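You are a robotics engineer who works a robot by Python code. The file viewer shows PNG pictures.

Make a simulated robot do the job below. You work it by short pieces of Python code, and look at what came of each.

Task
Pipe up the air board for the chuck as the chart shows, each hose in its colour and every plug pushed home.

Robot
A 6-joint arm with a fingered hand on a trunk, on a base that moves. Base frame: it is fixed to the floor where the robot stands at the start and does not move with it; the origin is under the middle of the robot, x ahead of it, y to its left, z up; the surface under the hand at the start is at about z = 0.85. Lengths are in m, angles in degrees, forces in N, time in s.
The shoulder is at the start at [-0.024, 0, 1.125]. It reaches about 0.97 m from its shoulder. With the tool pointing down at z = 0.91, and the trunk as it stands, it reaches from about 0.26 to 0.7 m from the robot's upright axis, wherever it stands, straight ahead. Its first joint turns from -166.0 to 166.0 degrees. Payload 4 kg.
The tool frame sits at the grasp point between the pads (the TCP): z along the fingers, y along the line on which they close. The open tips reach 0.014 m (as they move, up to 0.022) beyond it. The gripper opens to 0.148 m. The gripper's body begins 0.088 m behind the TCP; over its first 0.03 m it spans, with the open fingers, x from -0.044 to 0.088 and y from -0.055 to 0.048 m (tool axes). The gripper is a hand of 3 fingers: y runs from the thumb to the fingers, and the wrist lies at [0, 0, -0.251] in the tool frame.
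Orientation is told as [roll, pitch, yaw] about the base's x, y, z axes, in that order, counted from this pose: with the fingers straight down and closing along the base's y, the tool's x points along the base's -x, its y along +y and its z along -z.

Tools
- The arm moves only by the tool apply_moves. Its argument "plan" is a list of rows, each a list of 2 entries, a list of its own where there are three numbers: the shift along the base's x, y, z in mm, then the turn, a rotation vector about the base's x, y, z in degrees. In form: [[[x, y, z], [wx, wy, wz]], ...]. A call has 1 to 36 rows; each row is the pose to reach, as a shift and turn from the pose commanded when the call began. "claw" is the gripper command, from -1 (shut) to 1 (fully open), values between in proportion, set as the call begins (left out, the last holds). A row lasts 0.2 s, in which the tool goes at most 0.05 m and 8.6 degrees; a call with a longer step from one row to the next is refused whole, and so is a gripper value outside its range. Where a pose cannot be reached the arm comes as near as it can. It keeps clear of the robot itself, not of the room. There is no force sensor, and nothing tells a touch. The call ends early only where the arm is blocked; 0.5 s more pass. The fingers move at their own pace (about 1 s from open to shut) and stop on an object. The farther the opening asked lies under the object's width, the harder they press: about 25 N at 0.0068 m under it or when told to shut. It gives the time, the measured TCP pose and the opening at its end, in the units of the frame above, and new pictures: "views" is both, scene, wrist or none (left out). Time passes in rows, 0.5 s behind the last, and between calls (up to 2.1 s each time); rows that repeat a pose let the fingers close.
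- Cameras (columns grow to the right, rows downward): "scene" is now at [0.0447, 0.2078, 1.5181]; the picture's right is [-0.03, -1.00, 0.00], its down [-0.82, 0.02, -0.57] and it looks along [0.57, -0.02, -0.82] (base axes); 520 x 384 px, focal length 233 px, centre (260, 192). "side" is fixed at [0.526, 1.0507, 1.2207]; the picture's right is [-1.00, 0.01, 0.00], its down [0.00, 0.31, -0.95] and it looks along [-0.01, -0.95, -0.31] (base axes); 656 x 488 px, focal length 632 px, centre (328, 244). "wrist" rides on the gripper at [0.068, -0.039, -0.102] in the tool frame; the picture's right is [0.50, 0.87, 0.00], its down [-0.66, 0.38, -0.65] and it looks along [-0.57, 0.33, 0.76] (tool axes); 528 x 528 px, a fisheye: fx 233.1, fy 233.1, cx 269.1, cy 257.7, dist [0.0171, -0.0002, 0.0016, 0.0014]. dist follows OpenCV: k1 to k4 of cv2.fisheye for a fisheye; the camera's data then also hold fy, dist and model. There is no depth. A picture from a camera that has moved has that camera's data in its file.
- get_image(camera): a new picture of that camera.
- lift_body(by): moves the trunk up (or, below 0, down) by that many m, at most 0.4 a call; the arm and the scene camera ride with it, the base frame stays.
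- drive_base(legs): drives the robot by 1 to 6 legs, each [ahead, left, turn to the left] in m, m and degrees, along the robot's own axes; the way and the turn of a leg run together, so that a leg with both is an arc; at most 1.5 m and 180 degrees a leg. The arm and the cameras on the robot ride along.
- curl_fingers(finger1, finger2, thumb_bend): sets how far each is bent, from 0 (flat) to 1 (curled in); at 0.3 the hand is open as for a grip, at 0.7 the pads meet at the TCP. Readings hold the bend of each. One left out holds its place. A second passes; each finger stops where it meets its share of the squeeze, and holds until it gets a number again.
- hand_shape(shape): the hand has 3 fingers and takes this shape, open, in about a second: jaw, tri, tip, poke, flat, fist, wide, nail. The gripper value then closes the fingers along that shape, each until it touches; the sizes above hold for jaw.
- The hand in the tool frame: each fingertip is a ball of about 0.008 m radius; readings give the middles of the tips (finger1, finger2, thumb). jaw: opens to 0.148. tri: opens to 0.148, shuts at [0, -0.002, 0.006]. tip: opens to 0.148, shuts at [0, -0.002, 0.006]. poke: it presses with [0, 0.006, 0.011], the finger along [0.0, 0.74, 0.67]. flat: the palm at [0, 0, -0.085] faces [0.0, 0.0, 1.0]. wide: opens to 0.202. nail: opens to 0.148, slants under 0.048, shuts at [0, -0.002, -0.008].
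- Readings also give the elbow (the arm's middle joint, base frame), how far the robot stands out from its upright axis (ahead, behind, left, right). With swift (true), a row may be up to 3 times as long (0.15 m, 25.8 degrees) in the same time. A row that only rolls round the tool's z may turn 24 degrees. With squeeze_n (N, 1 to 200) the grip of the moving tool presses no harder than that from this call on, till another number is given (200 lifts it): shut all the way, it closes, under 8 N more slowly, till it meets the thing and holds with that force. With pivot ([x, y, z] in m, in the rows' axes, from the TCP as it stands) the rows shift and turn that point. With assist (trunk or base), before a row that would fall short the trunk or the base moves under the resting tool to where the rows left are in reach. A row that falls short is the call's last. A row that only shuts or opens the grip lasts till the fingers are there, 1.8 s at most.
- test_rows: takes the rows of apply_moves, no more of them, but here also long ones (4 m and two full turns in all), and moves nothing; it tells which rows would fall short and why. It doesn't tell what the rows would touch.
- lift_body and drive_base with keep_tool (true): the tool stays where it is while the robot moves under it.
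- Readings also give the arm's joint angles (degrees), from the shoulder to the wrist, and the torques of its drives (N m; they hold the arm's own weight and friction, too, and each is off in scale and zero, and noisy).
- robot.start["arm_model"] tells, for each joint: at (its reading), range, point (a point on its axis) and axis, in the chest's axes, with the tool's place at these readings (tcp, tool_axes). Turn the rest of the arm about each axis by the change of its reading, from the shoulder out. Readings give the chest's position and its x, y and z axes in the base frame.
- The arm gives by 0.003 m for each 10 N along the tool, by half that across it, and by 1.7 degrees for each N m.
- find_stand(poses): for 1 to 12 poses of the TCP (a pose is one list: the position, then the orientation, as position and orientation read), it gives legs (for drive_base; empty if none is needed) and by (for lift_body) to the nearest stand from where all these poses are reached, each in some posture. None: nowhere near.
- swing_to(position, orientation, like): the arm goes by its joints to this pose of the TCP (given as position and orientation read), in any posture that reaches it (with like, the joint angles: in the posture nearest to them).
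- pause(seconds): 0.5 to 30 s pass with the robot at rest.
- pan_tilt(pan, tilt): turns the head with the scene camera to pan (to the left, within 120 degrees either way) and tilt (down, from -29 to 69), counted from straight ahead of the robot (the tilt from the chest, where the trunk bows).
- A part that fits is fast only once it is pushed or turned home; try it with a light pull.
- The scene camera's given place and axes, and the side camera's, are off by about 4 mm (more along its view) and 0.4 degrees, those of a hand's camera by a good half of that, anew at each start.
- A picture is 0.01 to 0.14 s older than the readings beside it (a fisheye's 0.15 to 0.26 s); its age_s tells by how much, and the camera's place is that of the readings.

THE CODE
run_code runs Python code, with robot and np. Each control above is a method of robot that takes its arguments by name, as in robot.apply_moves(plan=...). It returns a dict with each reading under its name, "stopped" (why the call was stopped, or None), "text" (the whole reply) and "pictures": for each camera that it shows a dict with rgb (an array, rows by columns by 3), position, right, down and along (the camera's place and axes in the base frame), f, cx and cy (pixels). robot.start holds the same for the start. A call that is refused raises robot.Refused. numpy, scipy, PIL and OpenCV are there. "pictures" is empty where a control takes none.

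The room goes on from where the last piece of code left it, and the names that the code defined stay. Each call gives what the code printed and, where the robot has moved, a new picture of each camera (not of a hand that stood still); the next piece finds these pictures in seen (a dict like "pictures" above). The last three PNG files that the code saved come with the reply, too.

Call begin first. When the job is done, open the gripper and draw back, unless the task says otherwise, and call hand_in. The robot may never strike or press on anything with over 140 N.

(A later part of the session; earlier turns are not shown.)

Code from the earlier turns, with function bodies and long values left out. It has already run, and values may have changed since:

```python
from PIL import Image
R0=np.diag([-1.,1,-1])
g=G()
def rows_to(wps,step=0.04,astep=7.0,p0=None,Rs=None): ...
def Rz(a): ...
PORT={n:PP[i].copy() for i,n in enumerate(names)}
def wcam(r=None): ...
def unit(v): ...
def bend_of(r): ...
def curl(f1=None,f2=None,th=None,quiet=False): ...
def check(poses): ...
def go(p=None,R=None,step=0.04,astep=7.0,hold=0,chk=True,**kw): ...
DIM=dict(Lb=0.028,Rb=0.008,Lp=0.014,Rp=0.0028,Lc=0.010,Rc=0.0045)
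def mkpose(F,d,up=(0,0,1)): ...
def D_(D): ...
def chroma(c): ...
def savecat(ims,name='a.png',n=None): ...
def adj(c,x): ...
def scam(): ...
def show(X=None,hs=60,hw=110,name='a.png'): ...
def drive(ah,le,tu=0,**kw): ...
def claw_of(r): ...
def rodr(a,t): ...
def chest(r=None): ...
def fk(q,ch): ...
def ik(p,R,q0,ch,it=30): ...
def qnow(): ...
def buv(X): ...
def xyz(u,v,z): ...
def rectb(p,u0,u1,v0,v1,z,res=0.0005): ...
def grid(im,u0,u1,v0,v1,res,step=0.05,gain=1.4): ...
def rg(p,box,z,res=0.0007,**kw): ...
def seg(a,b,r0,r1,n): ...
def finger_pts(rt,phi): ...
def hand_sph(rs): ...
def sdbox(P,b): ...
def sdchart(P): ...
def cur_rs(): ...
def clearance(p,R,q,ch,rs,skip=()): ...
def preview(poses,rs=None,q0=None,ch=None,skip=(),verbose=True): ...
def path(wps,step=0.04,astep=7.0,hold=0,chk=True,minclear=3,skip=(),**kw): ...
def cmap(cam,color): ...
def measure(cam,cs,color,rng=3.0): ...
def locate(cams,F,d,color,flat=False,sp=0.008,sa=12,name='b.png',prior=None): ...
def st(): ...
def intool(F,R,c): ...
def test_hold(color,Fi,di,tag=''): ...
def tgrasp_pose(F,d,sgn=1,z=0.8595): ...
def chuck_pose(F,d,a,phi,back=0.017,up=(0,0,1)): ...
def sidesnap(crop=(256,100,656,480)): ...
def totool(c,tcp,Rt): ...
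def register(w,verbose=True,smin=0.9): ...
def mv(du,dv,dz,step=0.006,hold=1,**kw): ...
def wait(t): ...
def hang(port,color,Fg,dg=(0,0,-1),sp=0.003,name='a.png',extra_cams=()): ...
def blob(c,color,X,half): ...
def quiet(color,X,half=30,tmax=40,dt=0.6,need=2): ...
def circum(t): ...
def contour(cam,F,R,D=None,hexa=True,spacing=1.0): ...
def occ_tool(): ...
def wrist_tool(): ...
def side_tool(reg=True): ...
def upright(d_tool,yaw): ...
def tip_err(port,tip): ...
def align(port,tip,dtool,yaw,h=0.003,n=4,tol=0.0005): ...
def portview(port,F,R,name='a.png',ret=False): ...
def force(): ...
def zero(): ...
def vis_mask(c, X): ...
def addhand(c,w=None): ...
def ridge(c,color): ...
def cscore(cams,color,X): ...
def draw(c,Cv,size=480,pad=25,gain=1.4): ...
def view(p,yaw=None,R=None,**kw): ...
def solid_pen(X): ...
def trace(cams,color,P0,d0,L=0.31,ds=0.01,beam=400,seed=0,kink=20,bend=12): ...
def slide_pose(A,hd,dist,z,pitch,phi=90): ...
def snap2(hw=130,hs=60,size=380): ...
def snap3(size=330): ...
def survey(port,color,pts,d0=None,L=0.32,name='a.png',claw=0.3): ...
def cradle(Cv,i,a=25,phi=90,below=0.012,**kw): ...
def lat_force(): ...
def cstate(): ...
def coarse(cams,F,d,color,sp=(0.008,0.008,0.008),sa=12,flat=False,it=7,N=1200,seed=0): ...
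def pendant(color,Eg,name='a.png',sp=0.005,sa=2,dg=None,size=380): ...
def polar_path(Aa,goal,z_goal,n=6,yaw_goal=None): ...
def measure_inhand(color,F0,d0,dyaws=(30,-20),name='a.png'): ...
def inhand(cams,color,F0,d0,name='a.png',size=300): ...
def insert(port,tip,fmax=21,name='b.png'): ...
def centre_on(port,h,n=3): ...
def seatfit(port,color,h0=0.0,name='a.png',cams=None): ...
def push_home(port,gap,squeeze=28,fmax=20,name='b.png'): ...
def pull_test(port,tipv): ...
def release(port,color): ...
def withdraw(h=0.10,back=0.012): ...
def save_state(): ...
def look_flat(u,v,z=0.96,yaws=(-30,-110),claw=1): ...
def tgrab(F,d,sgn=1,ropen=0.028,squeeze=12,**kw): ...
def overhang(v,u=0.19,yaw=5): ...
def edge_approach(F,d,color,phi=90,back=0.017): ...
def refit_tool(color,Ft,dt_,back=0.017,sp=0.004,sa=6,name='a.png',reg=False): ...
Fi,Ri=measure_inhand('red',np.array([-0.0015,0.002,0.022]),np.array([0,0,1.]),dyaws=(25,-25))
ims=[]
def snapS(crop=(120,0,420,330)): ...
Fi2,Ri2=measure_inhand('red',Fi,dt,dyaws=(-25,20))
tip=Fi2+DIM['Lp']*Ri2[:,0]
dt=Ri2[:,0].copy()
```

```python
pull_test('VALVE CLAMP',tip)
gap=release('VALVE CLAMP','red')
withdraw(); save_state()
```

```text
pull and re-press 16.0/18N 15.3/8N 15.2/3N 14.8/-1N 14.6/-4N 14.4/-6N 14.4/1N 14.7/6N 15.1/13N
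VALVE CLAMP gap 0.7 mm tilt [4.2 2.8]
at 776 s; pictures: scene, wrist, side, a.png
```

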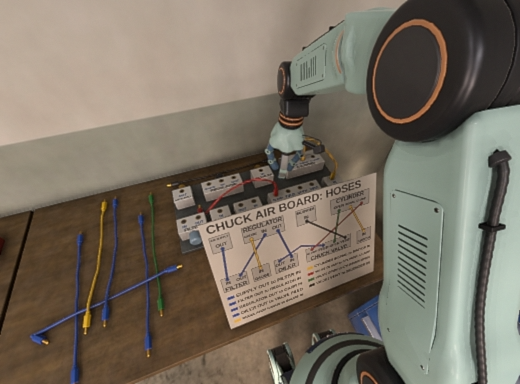

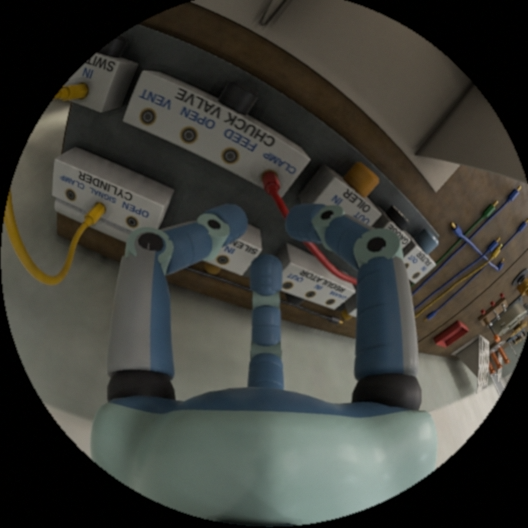

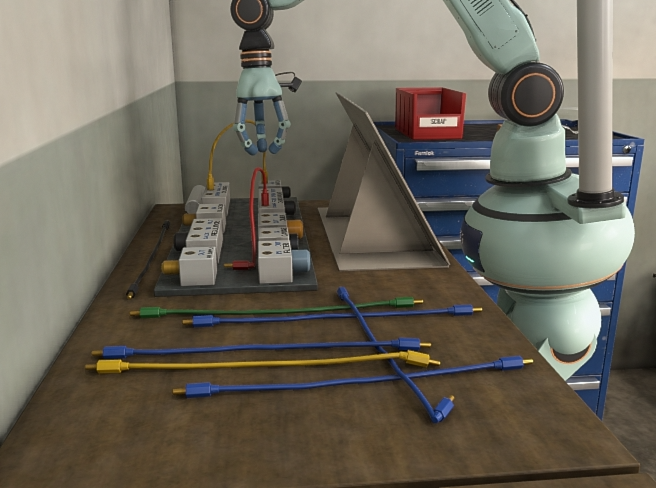

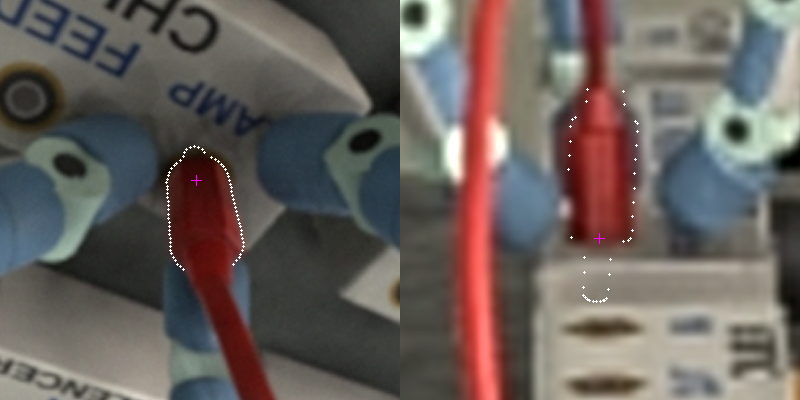

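```python
anchor='VALVE CLAMP'; color='red'; va=buv(PORT[anchor])[1]
go(xyz(0.65,va,1.07),None,quiet=True)
Cv,cams=survey(anchor,color,[(.66,va+.19,1.05,-150),(.68,va+.15,1.05,-205),(.66,va+.10,1.06,-205)],[0,.3,.95])
pd=PORT['CYL CLAMP']+[0,0,0.02]
for y in (36,10): print(check([(pd,Rz(y)@R0)]))
```

```text
[[616.0, -239.0, 941.0], [617.0, -224.0, 967.0], [623.0, -201.0, 984.0], [630.0, -173.0, 991.0], [635.0, -144.0, 986.0], [638.0, -116.0, 976.0], [640.0, -91.0, 960.0], [640.0, -66.0, 943.0], [640.0, -43.0, 924.0], [638.0, -21.0, 904.0], [639.0, -1.0, 882.0]]
(False, 'would fall short: row 1 (row 1: joint 6 at its end (1 is at the shoulder); short by 0.158 m and 57.0 degrees; another posture of the arm reaches the last pose; with assist the robot looks for a place from which the rows are in reach)\nfingertips at the last pose, as now bent (base frame): [[0.715, -0.38, 0.92], [0.792, -0.324, 0.92], [0.803, -0.42, 0.92]]')
(False, 'would fall short: row 1 (row 1: joint 6 at its end (1 is at the shoulder); short by 0.202 m and 88.0 degrees; another posture of the arm reaches the last pose; with assist the robot looks for a place from which the rows are in reach)\nfingertips at the last pose, as now bent (base frame): [[0.718, -0.356, 0.92], [0.812, -0.339, 0.92], [0.78, -0.43, 0.92]]')
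at 785 s; pictures: scene, wrist, side, a.png
```

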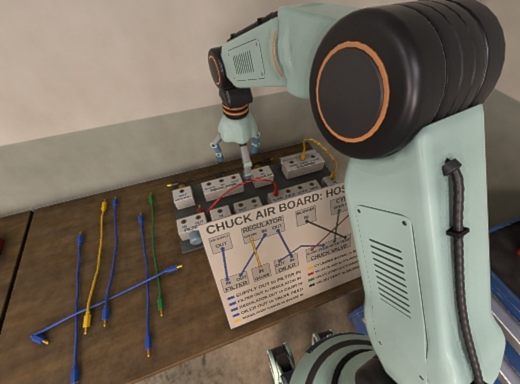

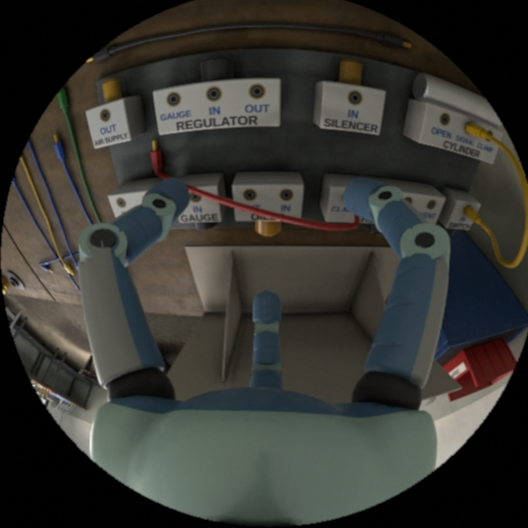

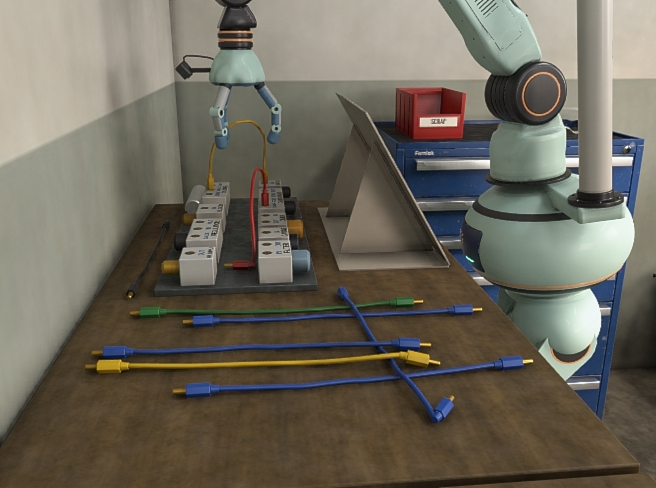

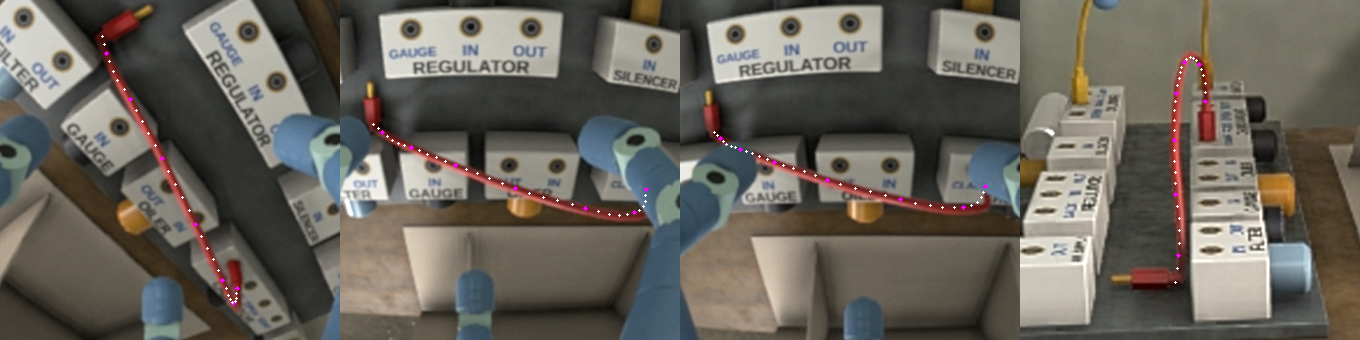

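```python
ims=[]
A=PORT[anchor]+[0,0,.034]; hd=unit((Cv[26]-A)*[1,1,0]); print(buv(hd))
cradle(Cv,15); snap2(size=300)
for (d_,z_,p_) in [(.15,.965,45),(.21,.972,45),(.255,.985,48)]:
    go(*slide_pose(A,hd,d_,z_,p_),step=.006,astep=3,quiet=True); print(d_,'lat %.1f'%lat_force()); snap2(size=300)
savecat(ims,'a.png')
```

```text
[ 0.1082  0.9941 -0.    ]
cradle at [ 0.6382 -0.1162  0.9757] [ 0.0917  0.8971 -0.4323]
0.15 lat -0.1
0.21 lat -1.4
0.255 lat -1.9
at 799 s; pictures: scene, wrist, side, a.png
```

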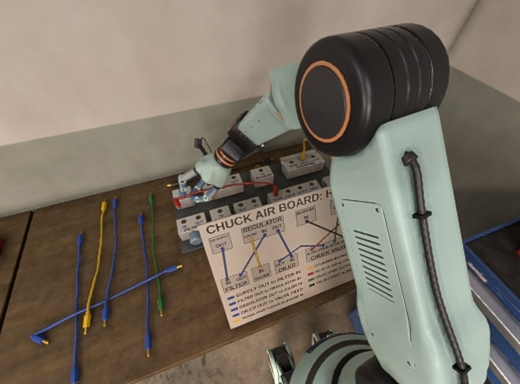

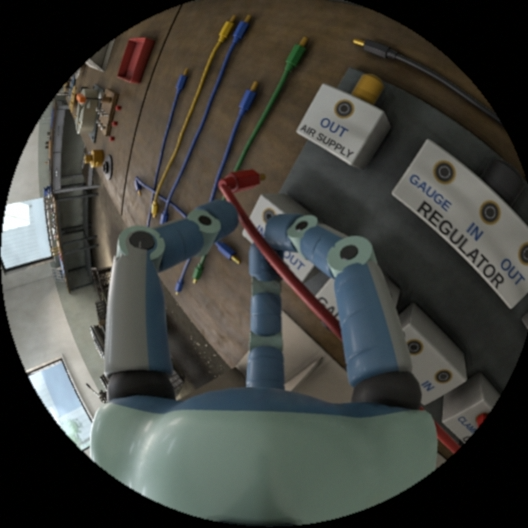

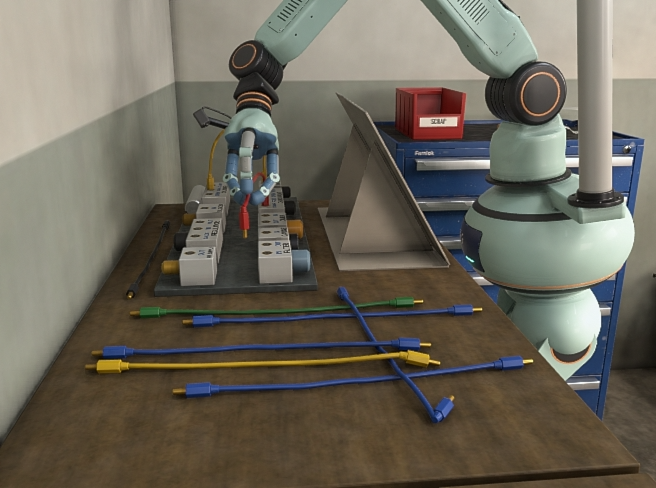

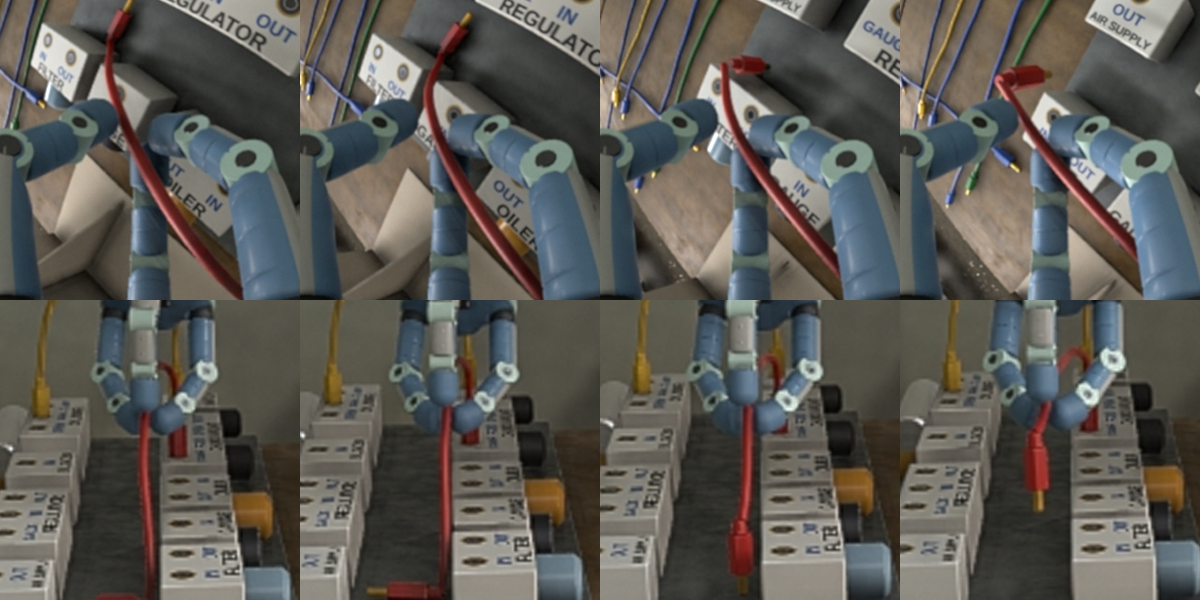

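```python
ims=[]
go(*slide_pose(A,hd,.267,1.01,60),step=.006,astep=3,quiet=True); print('lat %.1f'%lat_force()); snap3(300)
curl(None,None,bend_of(.036),quiet=True)
go(*slide_pose(A,hd,.258,1.05,78),step=.006,astep=3,quiet=True); print('lat %.1f'%lat_force()); snap3(300)
go(*slide_pose(A,hd,.246,1.09,89.9),step=.006,astep=3,quiet=True,hold=3); print('lat %.1f'%lat_force()); wait(1.5); snap3(300)
savecat(ims,'b.png'); cstate()
E,F,R=pendant(color,[0,-.02,-.014])
```

```text
lat -3.6
lat -2.3
lat -2.2
tips [[7.1, 4.7, 5.7], [-6.5, 4.0, 5.5], [-0.4, -38.1, 6.5]] centre [  1.4 -16.4] R 21.8 angles [ 75. 111. -95.]
hose end [ -5.6 -17.1  -5.9] F [  2.7 -13.7  27.2] tilt [13.8  5.7] score 1.10
at 809 s; pictures: scene, wrist, side, b.png, a.png
```

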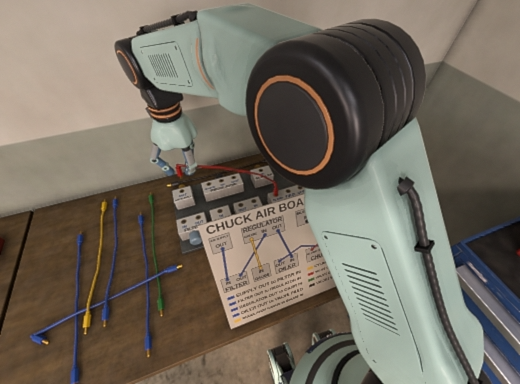

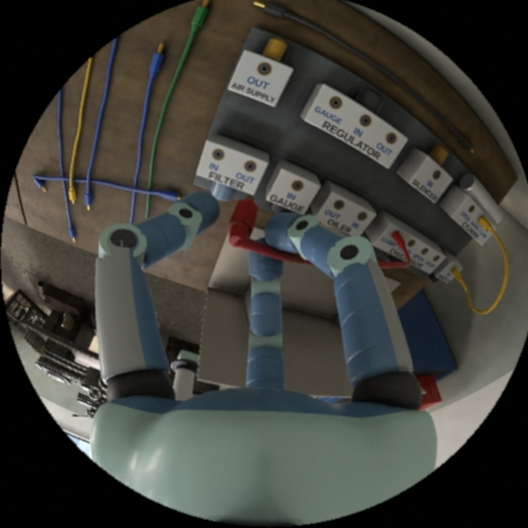

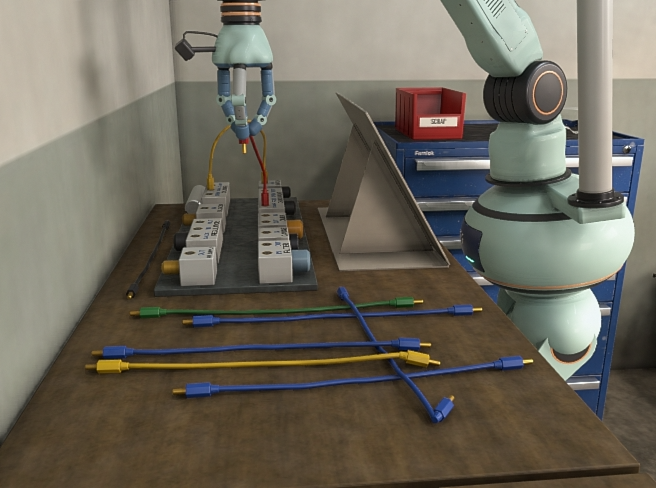

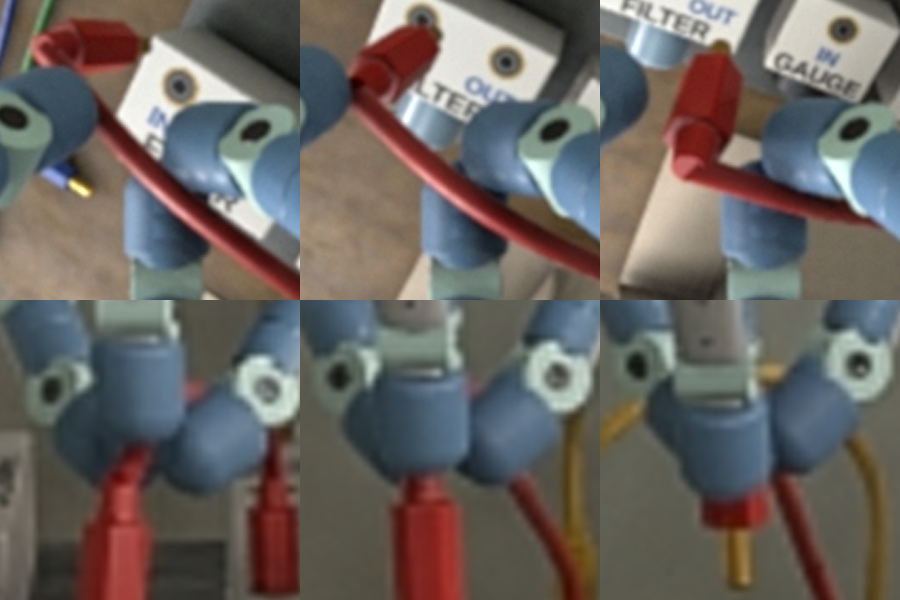

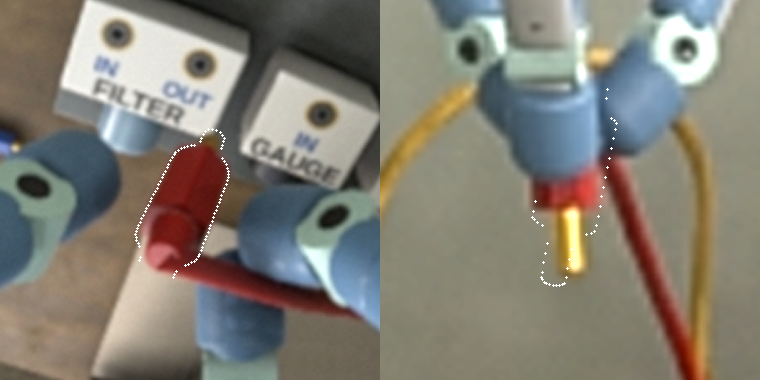

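```python
wait(1.5)
E,F,R=pendant(color,[0,-.017,-.010],sp=0.003,sa=1)
print(g.R.T@[0,0,-1], g.last['orientation'], g.last['joint angles'])
```

```text
hose end [  1.7 -17.3 -12.5] F [  2.1 -17.   21.8] tilt [0.7 0.5] score 1.14
[0.     0.0017 1.    ] [0.1, -0.1, 178.7] [-28.9, 27.0, 0.0, 74.0, -3.7, 72.6, 121.1]
at 813 s; pictures: scene, wrist, side, a.png
```

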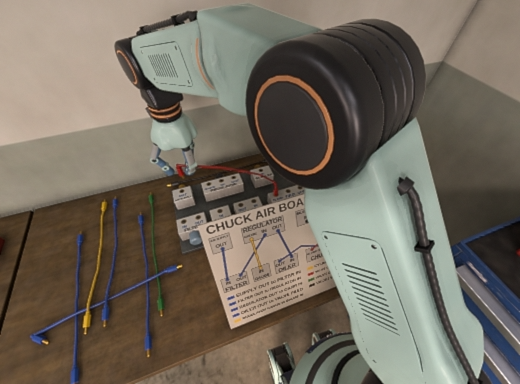

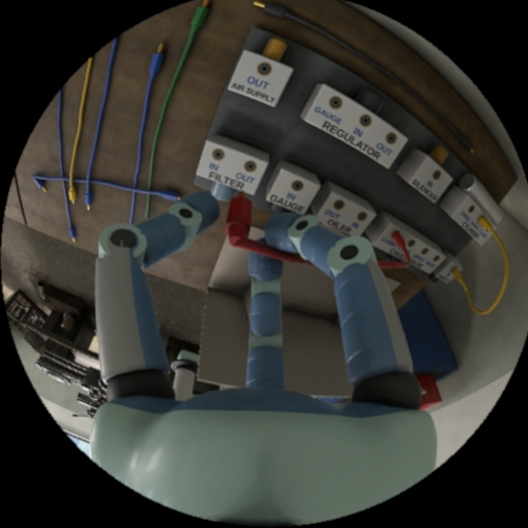

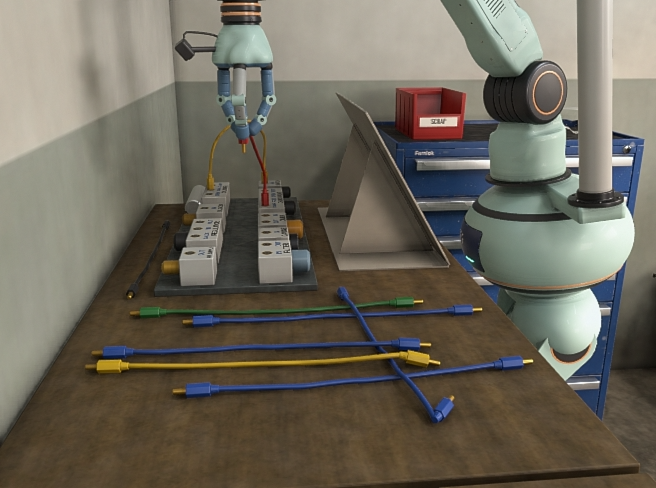

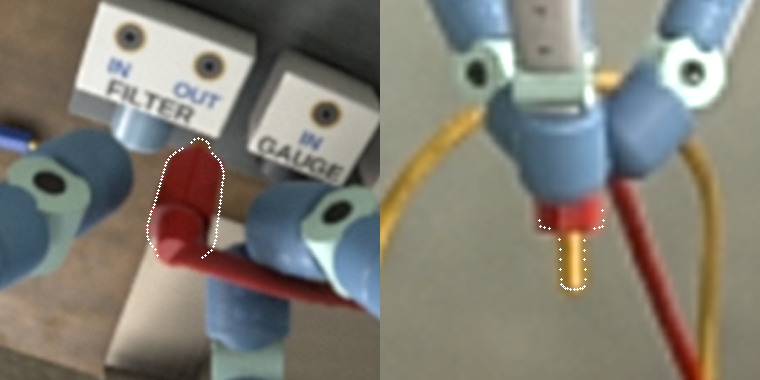

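```python
up_dir=unit(g.p-A); ims=[]
go(g.p+0.006*up_dir,step=0.003,hold=1,squeeze_n=8,quiet=True,chk=False); print('lat %.1f'%lat_force())
curl(bend_of(.009),bend_of(.009),bend_of(.030),quiet=True); cstate(); snap3(300)
go(g.p+0.005*up_dir,step=0.002,hold=2,quiet=True,chk=False); print('lat %.1f'%lat_force()); wait(1); snap3(300); cstate()
E,F,R=pendant(color,[0.001,-.009,-.012],sp=0.003,sa=3)
savecat(ims,'b.png')
```

```text
lat -2.9
tips [[8.2, 5.1, 6.4], [-8.5, 4.4, 6.0], [0.4, -29.7, 6.0]] centre [  0.5 -11.5] R 18.2 angles [ 65. 120. -90.]
lat -2.5
tips [[8.2, 5.1, 6.4], [-8.5, 4.4, 6.0], [0.4, -29.7, 6.0]] centre [  0.5 -11.5] R 18.2 angles [ 65. 120. -90.]
hose end [ 1.8 -6.6 -9.4] F [  2.1 -11.   24.7] tilt [ 0.5 -7.3] score 1.18
at 819 s; pictures: scene, wrist, side, a.png, b.png
```

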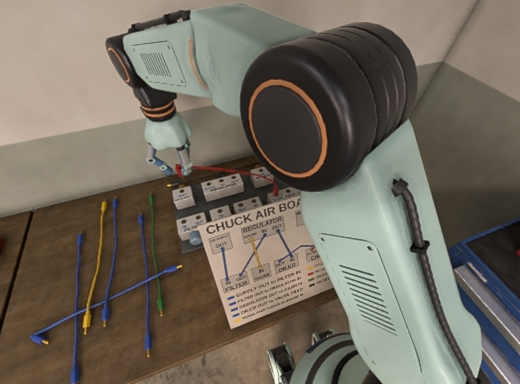

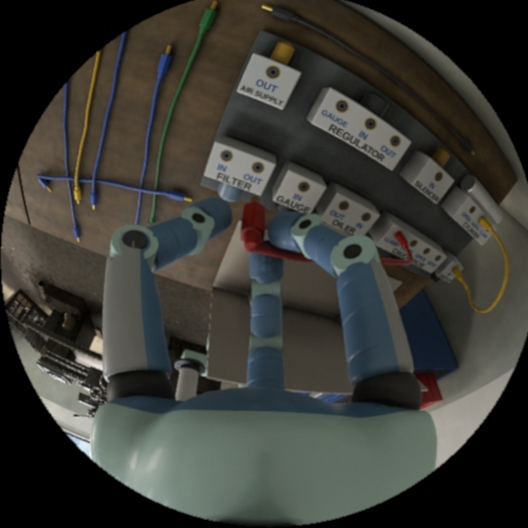

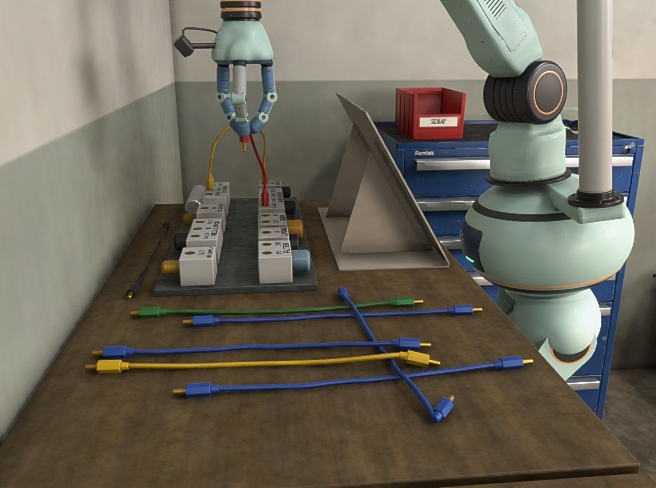

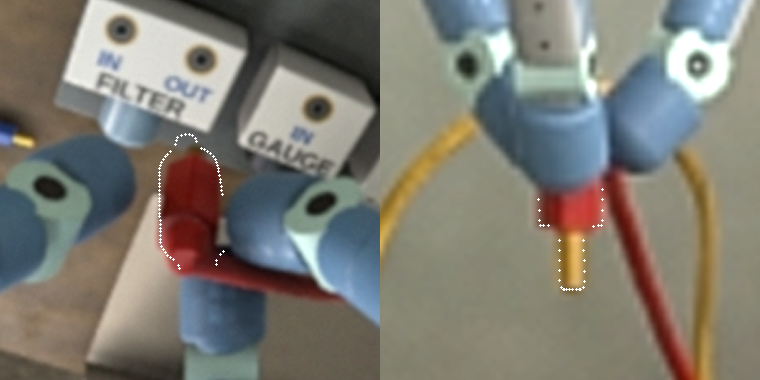

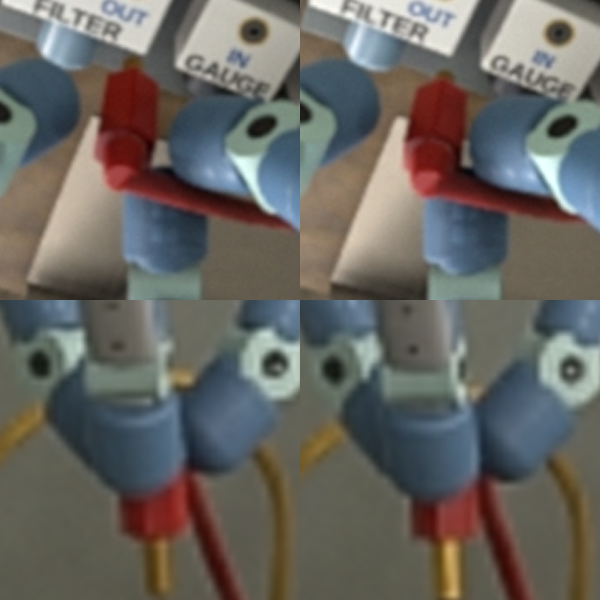

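```python
ims=[]
curl(None,None,bend_of(.020),quiet=True); cstate(); snap3(300)
curl(None,None,bend_of(.013),quiet=True); wait(0.5); cstate(); snap3(300); print('lat %.1f'%lat_force())
E,F,R=pendant(color,[0.001,-.005,-.010],sp=0.003,sa=5)
savecat(ims,'b.png')
```

```text
tips [[8.2, 5.1, 6.4], [-8.5, 4.4, 6.0], [0.0, -22.0, 5.9]] centre [ 0.4 -7.3] R 14.7 angles [ 58. 127. -91.]
tips [[9.4, 6.9, 7.7], [-8.2, 4.5, 5.8], [0.0, -17.0, 7.2]] centre [ 1.9 -4. ] R 13.2 angles [ 55. 140. -98.]
lat -2.0
hose end [ 1.4  0.3 -8.2] F [ 2.9 -2.  26. ] tilt [ 2.6 -3.9] score 1.12
at 823 s; pictures: scene, wrist, side, a.png, b.png
```

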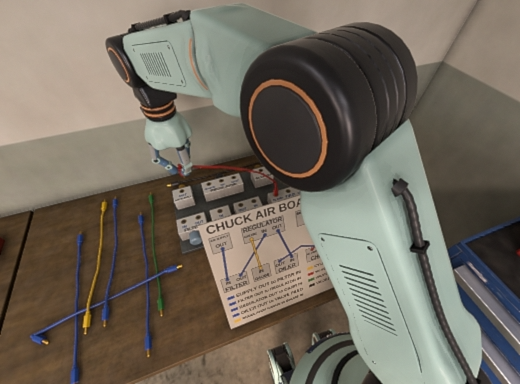

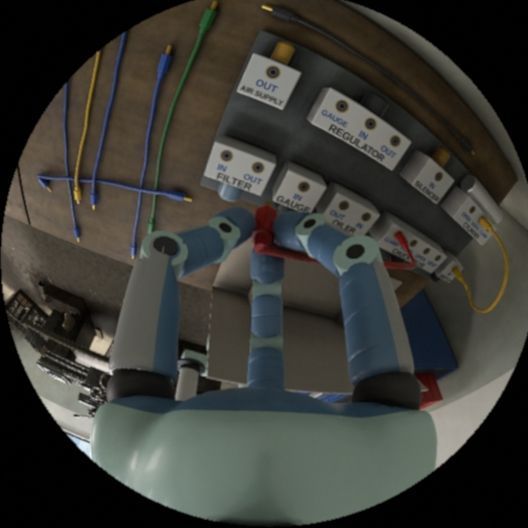

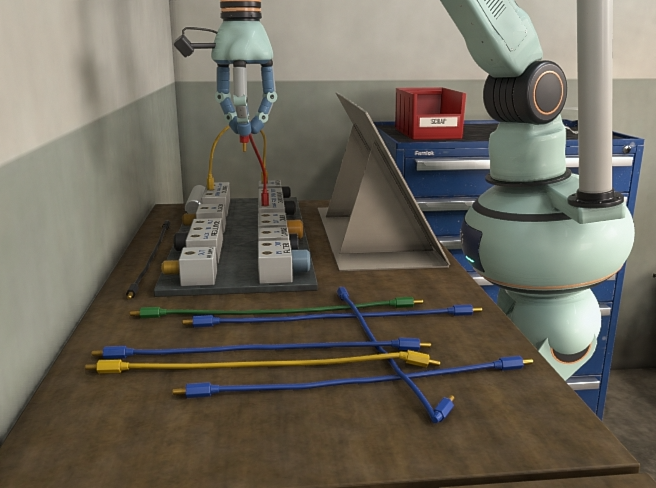

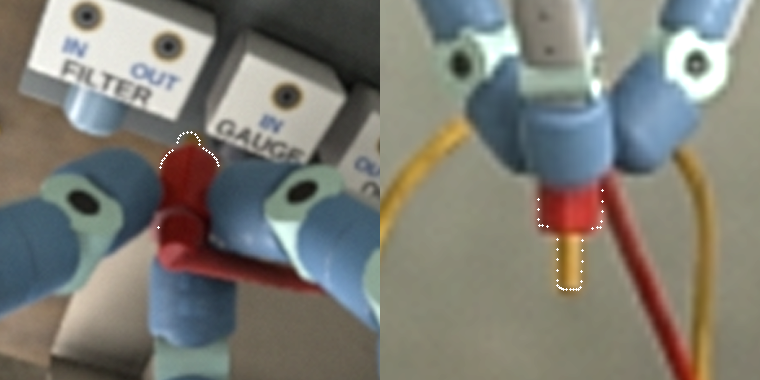

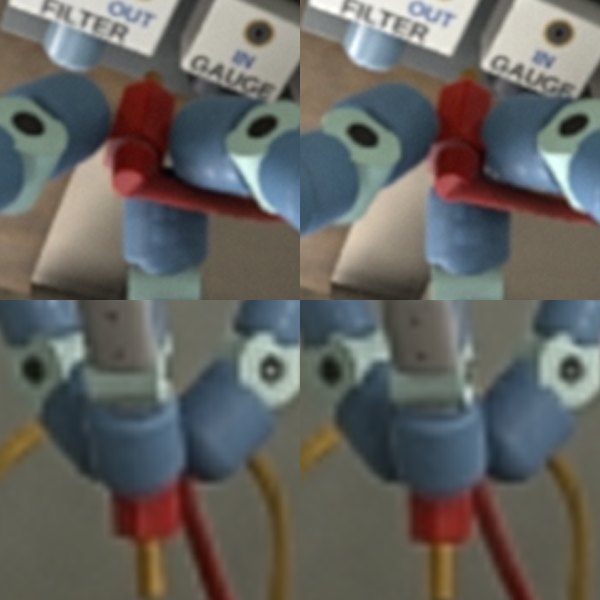

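```python
ims=[]
for d_,z_ in [(0.225,1.09),(0.18,1.09),(0.13,1.095)]:
    p=A+hd*d_; p[2]=z_
    go(p,None,step=0.006,quiet=True,hold=1); cstate(); snap2(size=300)
savecat(ims,'b.png')
E,F,R=pendant(color,[0.001,0,-.009],sp=0.003,sa=6)
```

```text
tips [[10.3, 8.0, 6.2], [-8.2, 4.5, 5.8], [-0.5, -15.0, 6.1]] centre [ 2.7 -2.5] R 12.9 angles [  54.  147. -104.]
tips [[10.3, 8.0, 6.2], [-8.2, 4.5, 5.8], [-0.5, -15.0, 6.1]] centre [ 2.7 -2.5] R 12.9 angles [  54.  147. -104.]
tips [[10.3, 8.0, 6.2], [-8.2, 4.5, 5.8], [-0.5, -15.0, 6.1]] centre [ 2.7 -2.5] R 12.9 angles [  54.  147. -104.]
hose end [ 2.3 -3.7 -9.5] F [ 2.4 -2.6 24.8] tilt [0.2 1.9] score 1.02
at 829 s; pictures: scene, wrist, side, b.png, a.png
```

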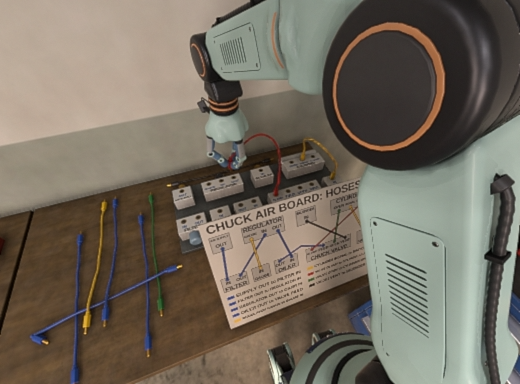

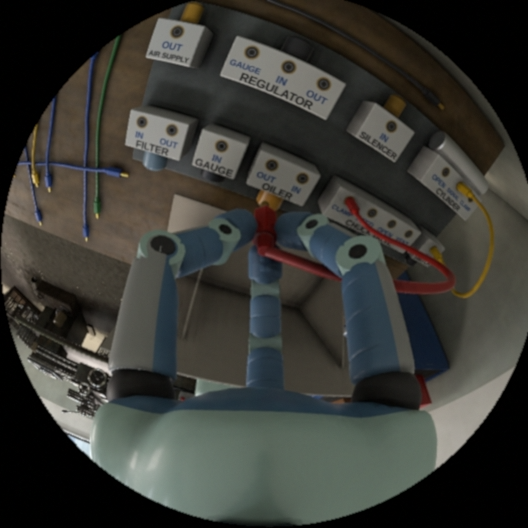

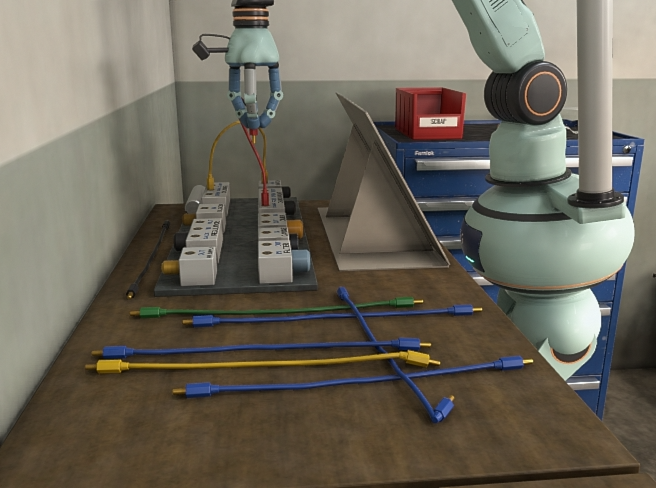

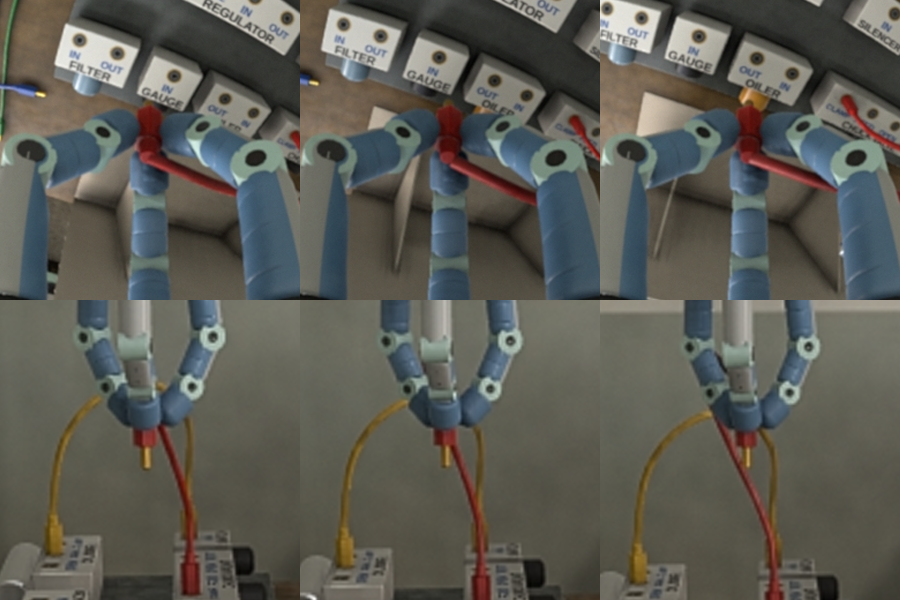

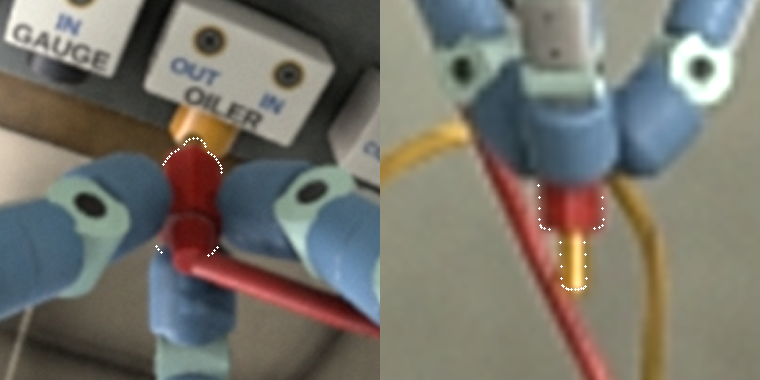

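```python
def polar(A,hb,r,z,dyaw=0):
    h=np.radians(hb+4.93); return (np.array([A[0]+r*np.cos(h),A[1]+r*np.sin(h),z]),Rz(hb+4.93-270+dyaw)@R0)
ims=[]
wps=[polar(A,h,r,z) for h,r,z in [(90,.12,1.14),(110,.11,1.15),(130,.10,1.16),(150,.095,1.16),(170,.09,1.16)]]
print(preview(rows_to(wps,0.01,4)))
path(wps,step=0.008,astep=4,quiet=True); cstate(); snap2(size=340,hs=100,hw=200)
wps=[polar(A,h,r,z) for h,r,z in [(190,.09,1.16),(210,.095,1.16),(230,.10,1.16),(250,.105,1.16),(270,.11,1.16)]]
path(wps,step=0.008,astep=4,quiet=True); cstate(); snap2(size=340,hs=100,hw=200)
wps=[polar(A,h,r,z) for h,r,z in [(290,.115,1.16),(305,.13,1.155)]]
path(wps,step=0.008,astep=4,quiet=True); cstate(); snap2(size=340,hs=100,hw=200)
savecat(ims,'b.png'); print(g.last['joint angles'])
```

```text
preview: margin (42.3, 5) ikerr 0.0001 q end [ -5.  -1. 103.  -1.  70.  10.] [(57.4, 'chart', 'th', 24), (154.3, 'wall', 'cam', 0), (182.2, 'oiler', 'f2', 0)]
{'margin': 42.3, 'e': np.float64(9.990716095819692e-05), 'q': array([ -4.5411,  -0.8507, 103.122 ,  -0.6509,  70.1133,   9.6845]), 'qs': [array([-17.542 ,  18.0798,  86.3127,  -2.3919,  68.314 , 108.2053]), array([-17.4557,  17.2247,  86.121 ,  -2.3844,  69.3625, 106.8356]), array([-17.366 ,  16.403 ,  85.8653,  -2.376 ,  70.4418, 105.4594]), array([-17.2747,  15.6046,  85.5675,  -2.3683,  71.5394, 104.0812]), array([-17.1819,  14.8299,  85.2276,  -2.3612,  72.6548, 102.7009]), array([-16.9839,  13.5283,  86.8366,  -2.338 ,  72.341 ,  98.5082]), array([-16.781 ,  12.2242,  88.4246,  -2.3147,  72.0491,  94.311 ]), array([-16.5708,  10.9293,  89.9699,  -2.29  ,  71.7905,  90.1045]), array([-16.3529,   9.6427,  91.4744,  -2.2636,  71.5643,  85.8885]), array([-16.1267,   8.3631,  92.9397,  -2.2357,  71.37  ,  81.6623]), array([-15.5741,   7.3546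,  93.9854,  -2.1619,  71.312 ,  77.0923]), array([-15.0047,   6.355 ,  95.0014,  -2.0852,  71.2748,  72.504 ]), array([-14.4179,   5.3642,  95.9883,  -2.0057,  71.2581,  67.8967]), array([-13.8131,   4.3821,  96.9464,  -1.9233,  71.2616,  63.27  ]), array([-13.1895,   3.4088,  97.8764,  -1.8379,  71.2848,  58.6232]), array([-12.4552,   2.753 ,  98.7132,  -1.7457,  71.0822,  53.8765]), array([-11.6904,   2.112 ,  99.5214,  -1.6426,  70.8926,  49.0895]), array([-10.9089,   1.4831, 100.3082,  -1.5365,  70.7135,  44.2843]), array([-10.1108,   0.8661, 101.0741,  -1.4275,  70.5443,  39.4607]), array([ -9.2794,   0.266 , 101.8111,  -1.3065,  70.3879,  34.5939]), array([ -8.3568,   0.0055, 102.117 ,  -1.1853,  70.3223,  29.6451]), array([ -7.4138,  -0.2328, 102.3963,  -1.0539,  70.2628,  24.6669]), array([ -6.4632,  -0.4548, 102.6568,  -0.9209,  70.2085,  19.6804]), array([ -5.5055,  -0.6609, 102.8987,  -0.7865,  70.1587,  14.6861]), array([ -4.5411,  -0.8507, 103.122 ,  -0.6509,  70.1133,   9.6845])], 'clear': [(57.4, 'chart', 'th', 24), (154.3, 'wall', 'cam', 0), (182.2, 'oiler', 'f2', 0)]}
tips [[10.2, 7.9, 7.1], [-8.2, 4.5, 5.8], [-1.1, -14.1, 5.6]] centre [ 2.5 -2.1] R 12.6 angles [  52.  149. -107.]
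tips [[10.4, 8.5, 7.0], [-9.5, 5.8, 6.4], [-0.2, -14.7, 6.9]] centre [ 1.6 -1.5] R 13.3 angles [ 49. 147. -98.]
tips [[10.4, 8.5, 7.0], [-9.5, 5.8, 6.4], [-0.2, -14.7, 6.9]] centre [ 1.6 -1.5] R 13.3 angles [ 49. 147. -98.]
[7.9, 27.9, 0.0, 61.3, 1.2, 83.3, -137.9]
at 843 s; pictures: scene, wrist, side, b.png
```

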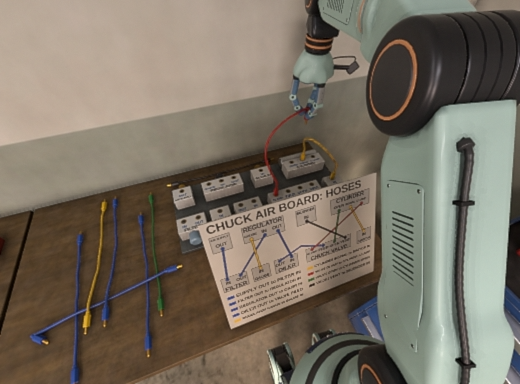

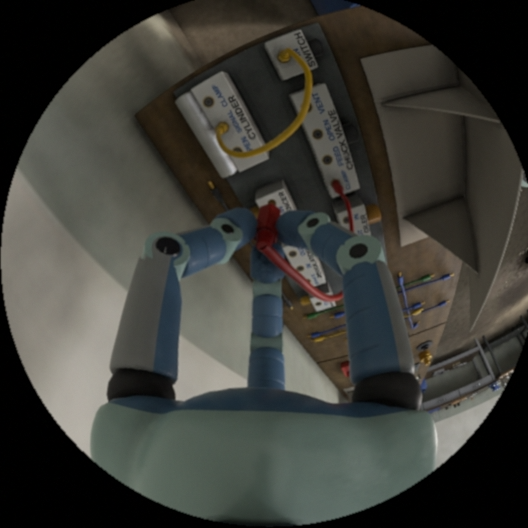

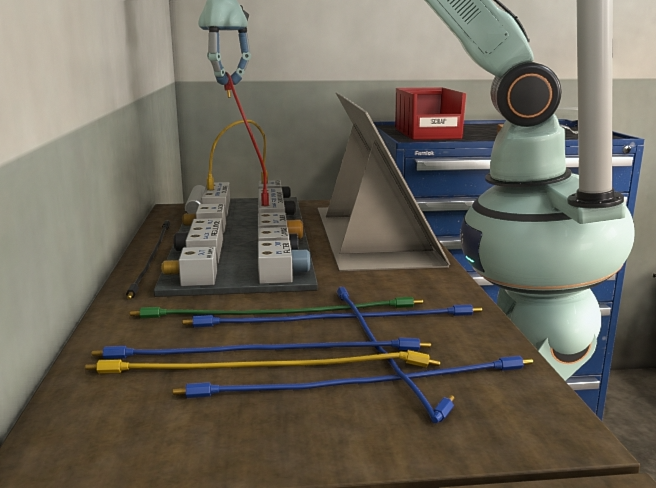

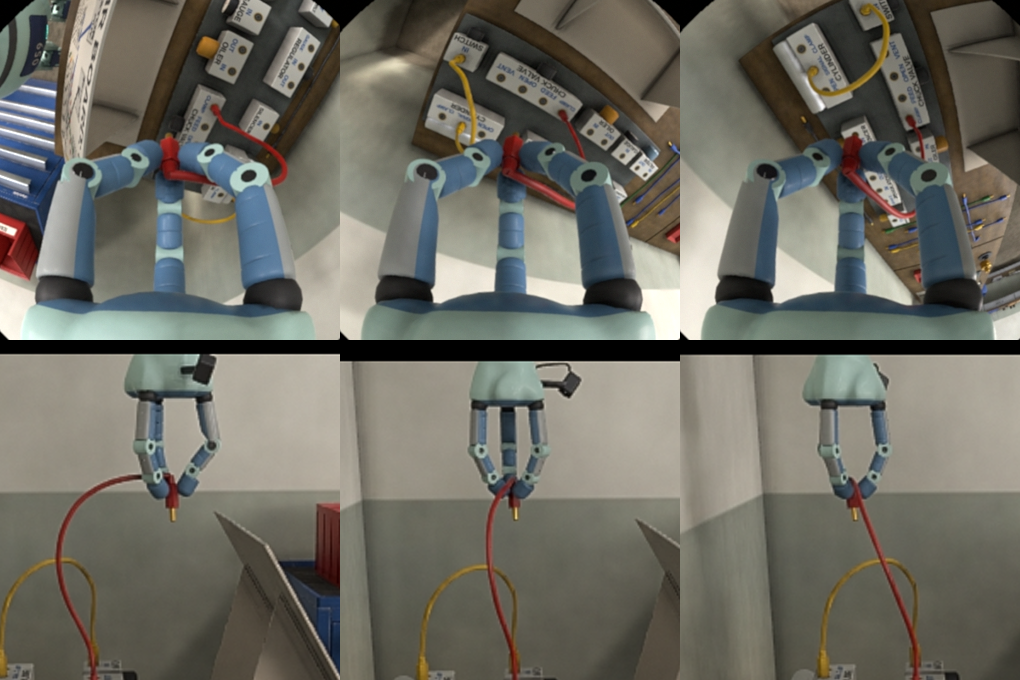

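```python
ims=[]; dest='CYL CLAMP'; Pd=PORT[dest]
def over(port,z,yaw,du=0,dv=0): return (np.r_[(PORT[port]+xyz(du,dv,0))[:2],z],Rz(yaw)@R0)
print(check([over(dest,1.08,36),over(dest,0.925,36)]))
path([polar(A,306,.185,1.125)],step=0.008,astep=4,quiet=True); 
path([over(dest,1.085,36,0.005,0)],step=0.006,astep=4,quiet=True,hold=1); cstate(); snap2(size=340,hs=80,hw=200)
path([over(dest,1.03,36,0.005,0)],step=0.006,astep=4,quiet=True,hold=1); cstate(); snap2(size=340,hs=80,hw=200)
path([over(dest,0.985,36,0.002,0)],step=0.006,astep=4,quiet=True,hold=1); cstate(); snap2(size=340,hs=80,hw=200)
savecat(ims,'b.png'); print(g.last['joint angles'])
```

```text
(True, 'every row is in reach\nfingertips at the last pose, as now bent (base frame): [[0.756, -0.375, 0.917], [0.773, -0.365, 0.918], [0.778, -0.387, 0.917]]')
tips [[10.4, 8.5, 7.0], [-9.5, 5.8, 6.4], [-0.2, -14.7, 6.9]] centre [ 1.6 -1.5] R 13.3 angles [ 49. 147. -98.]
tips [[10.4, 8.5, 7.0], [-9.5, 5.8, 6.4], [-0.2, -14.7, 6.9]] centre [ 1.6 -1.5] R 13.3 angles [ 49. 147. -98.]
tips [[10.4, 8.5, 7.0], [-9.5, 5.8, 6.4], [-0.2, -14.7, 6.9]] centre [ 1.6 -1.5] R 13.3 angles [ 49. 147. -98.]
[14.8, 47.8, 0.0, 53.2, 1.8, 71.8, -141.5]
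at 853 s; pictures: scene, wrist, side, b.png
```

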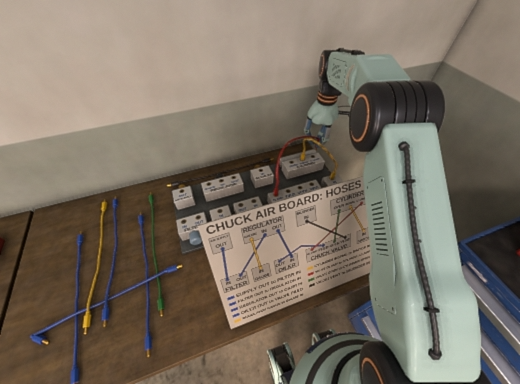

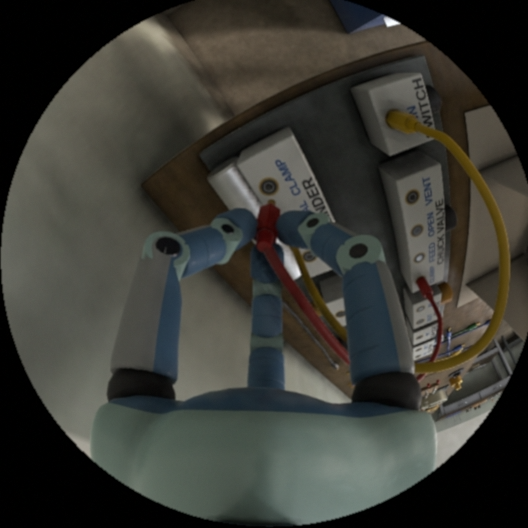

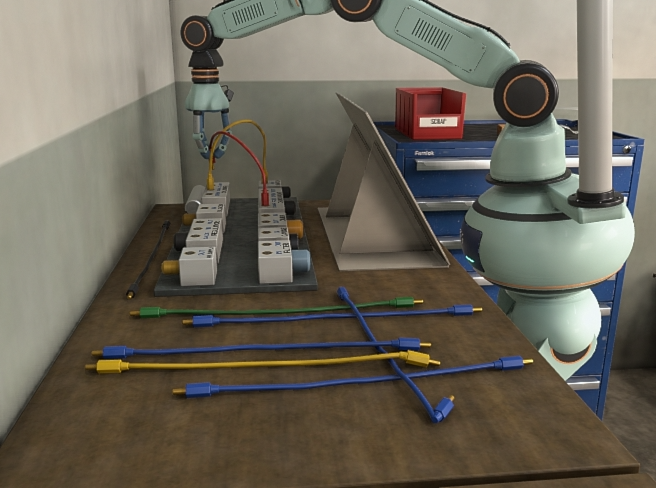

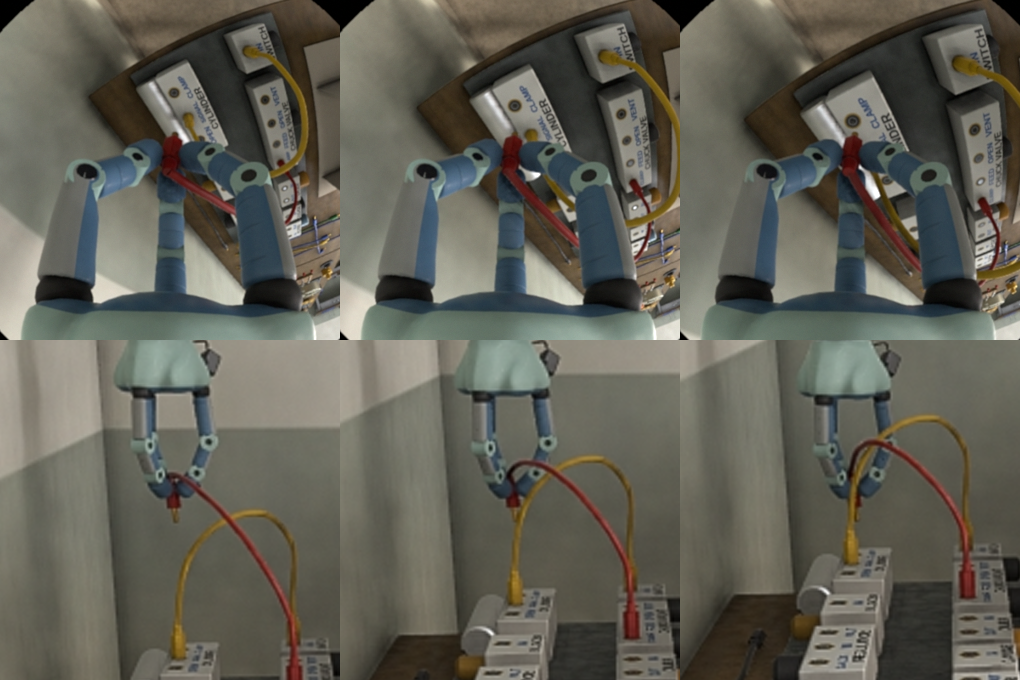

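```python
path([over(dest,0.985,36,0.02,0)],step=0.004,quiet=True,hold=3); wait(0.5)
Fi,Ri=measure_inhand(color,np.array([0.0016,-0.0015,0.0248]),np.array([0,0,1.]),dyaws=(-14,))
cstate()
```

```text
fit F [ 0.0047 -0.0004  0.0257] d [ 0.1157 -0.039   0.9925] n [44, 27, 33, 27, 46] med px 0.31 
in hand F [ 4.7 -0.4 25.7] tip [ 6.4 -1.  40.1] tilt xy [ 6.6 -2.2] centre [ 1.6 -1.5  6.8]
tips [[10.4, 8.5, 7.0], [-9.5, 5.8, 6.4], [-0.2, -14.7, 6.9]] centre [ 1.6 -1.5] R 13.3 angles [ 49. 147. -98.]
at 857 s; pictures: scene, wrist, side, a.png
```

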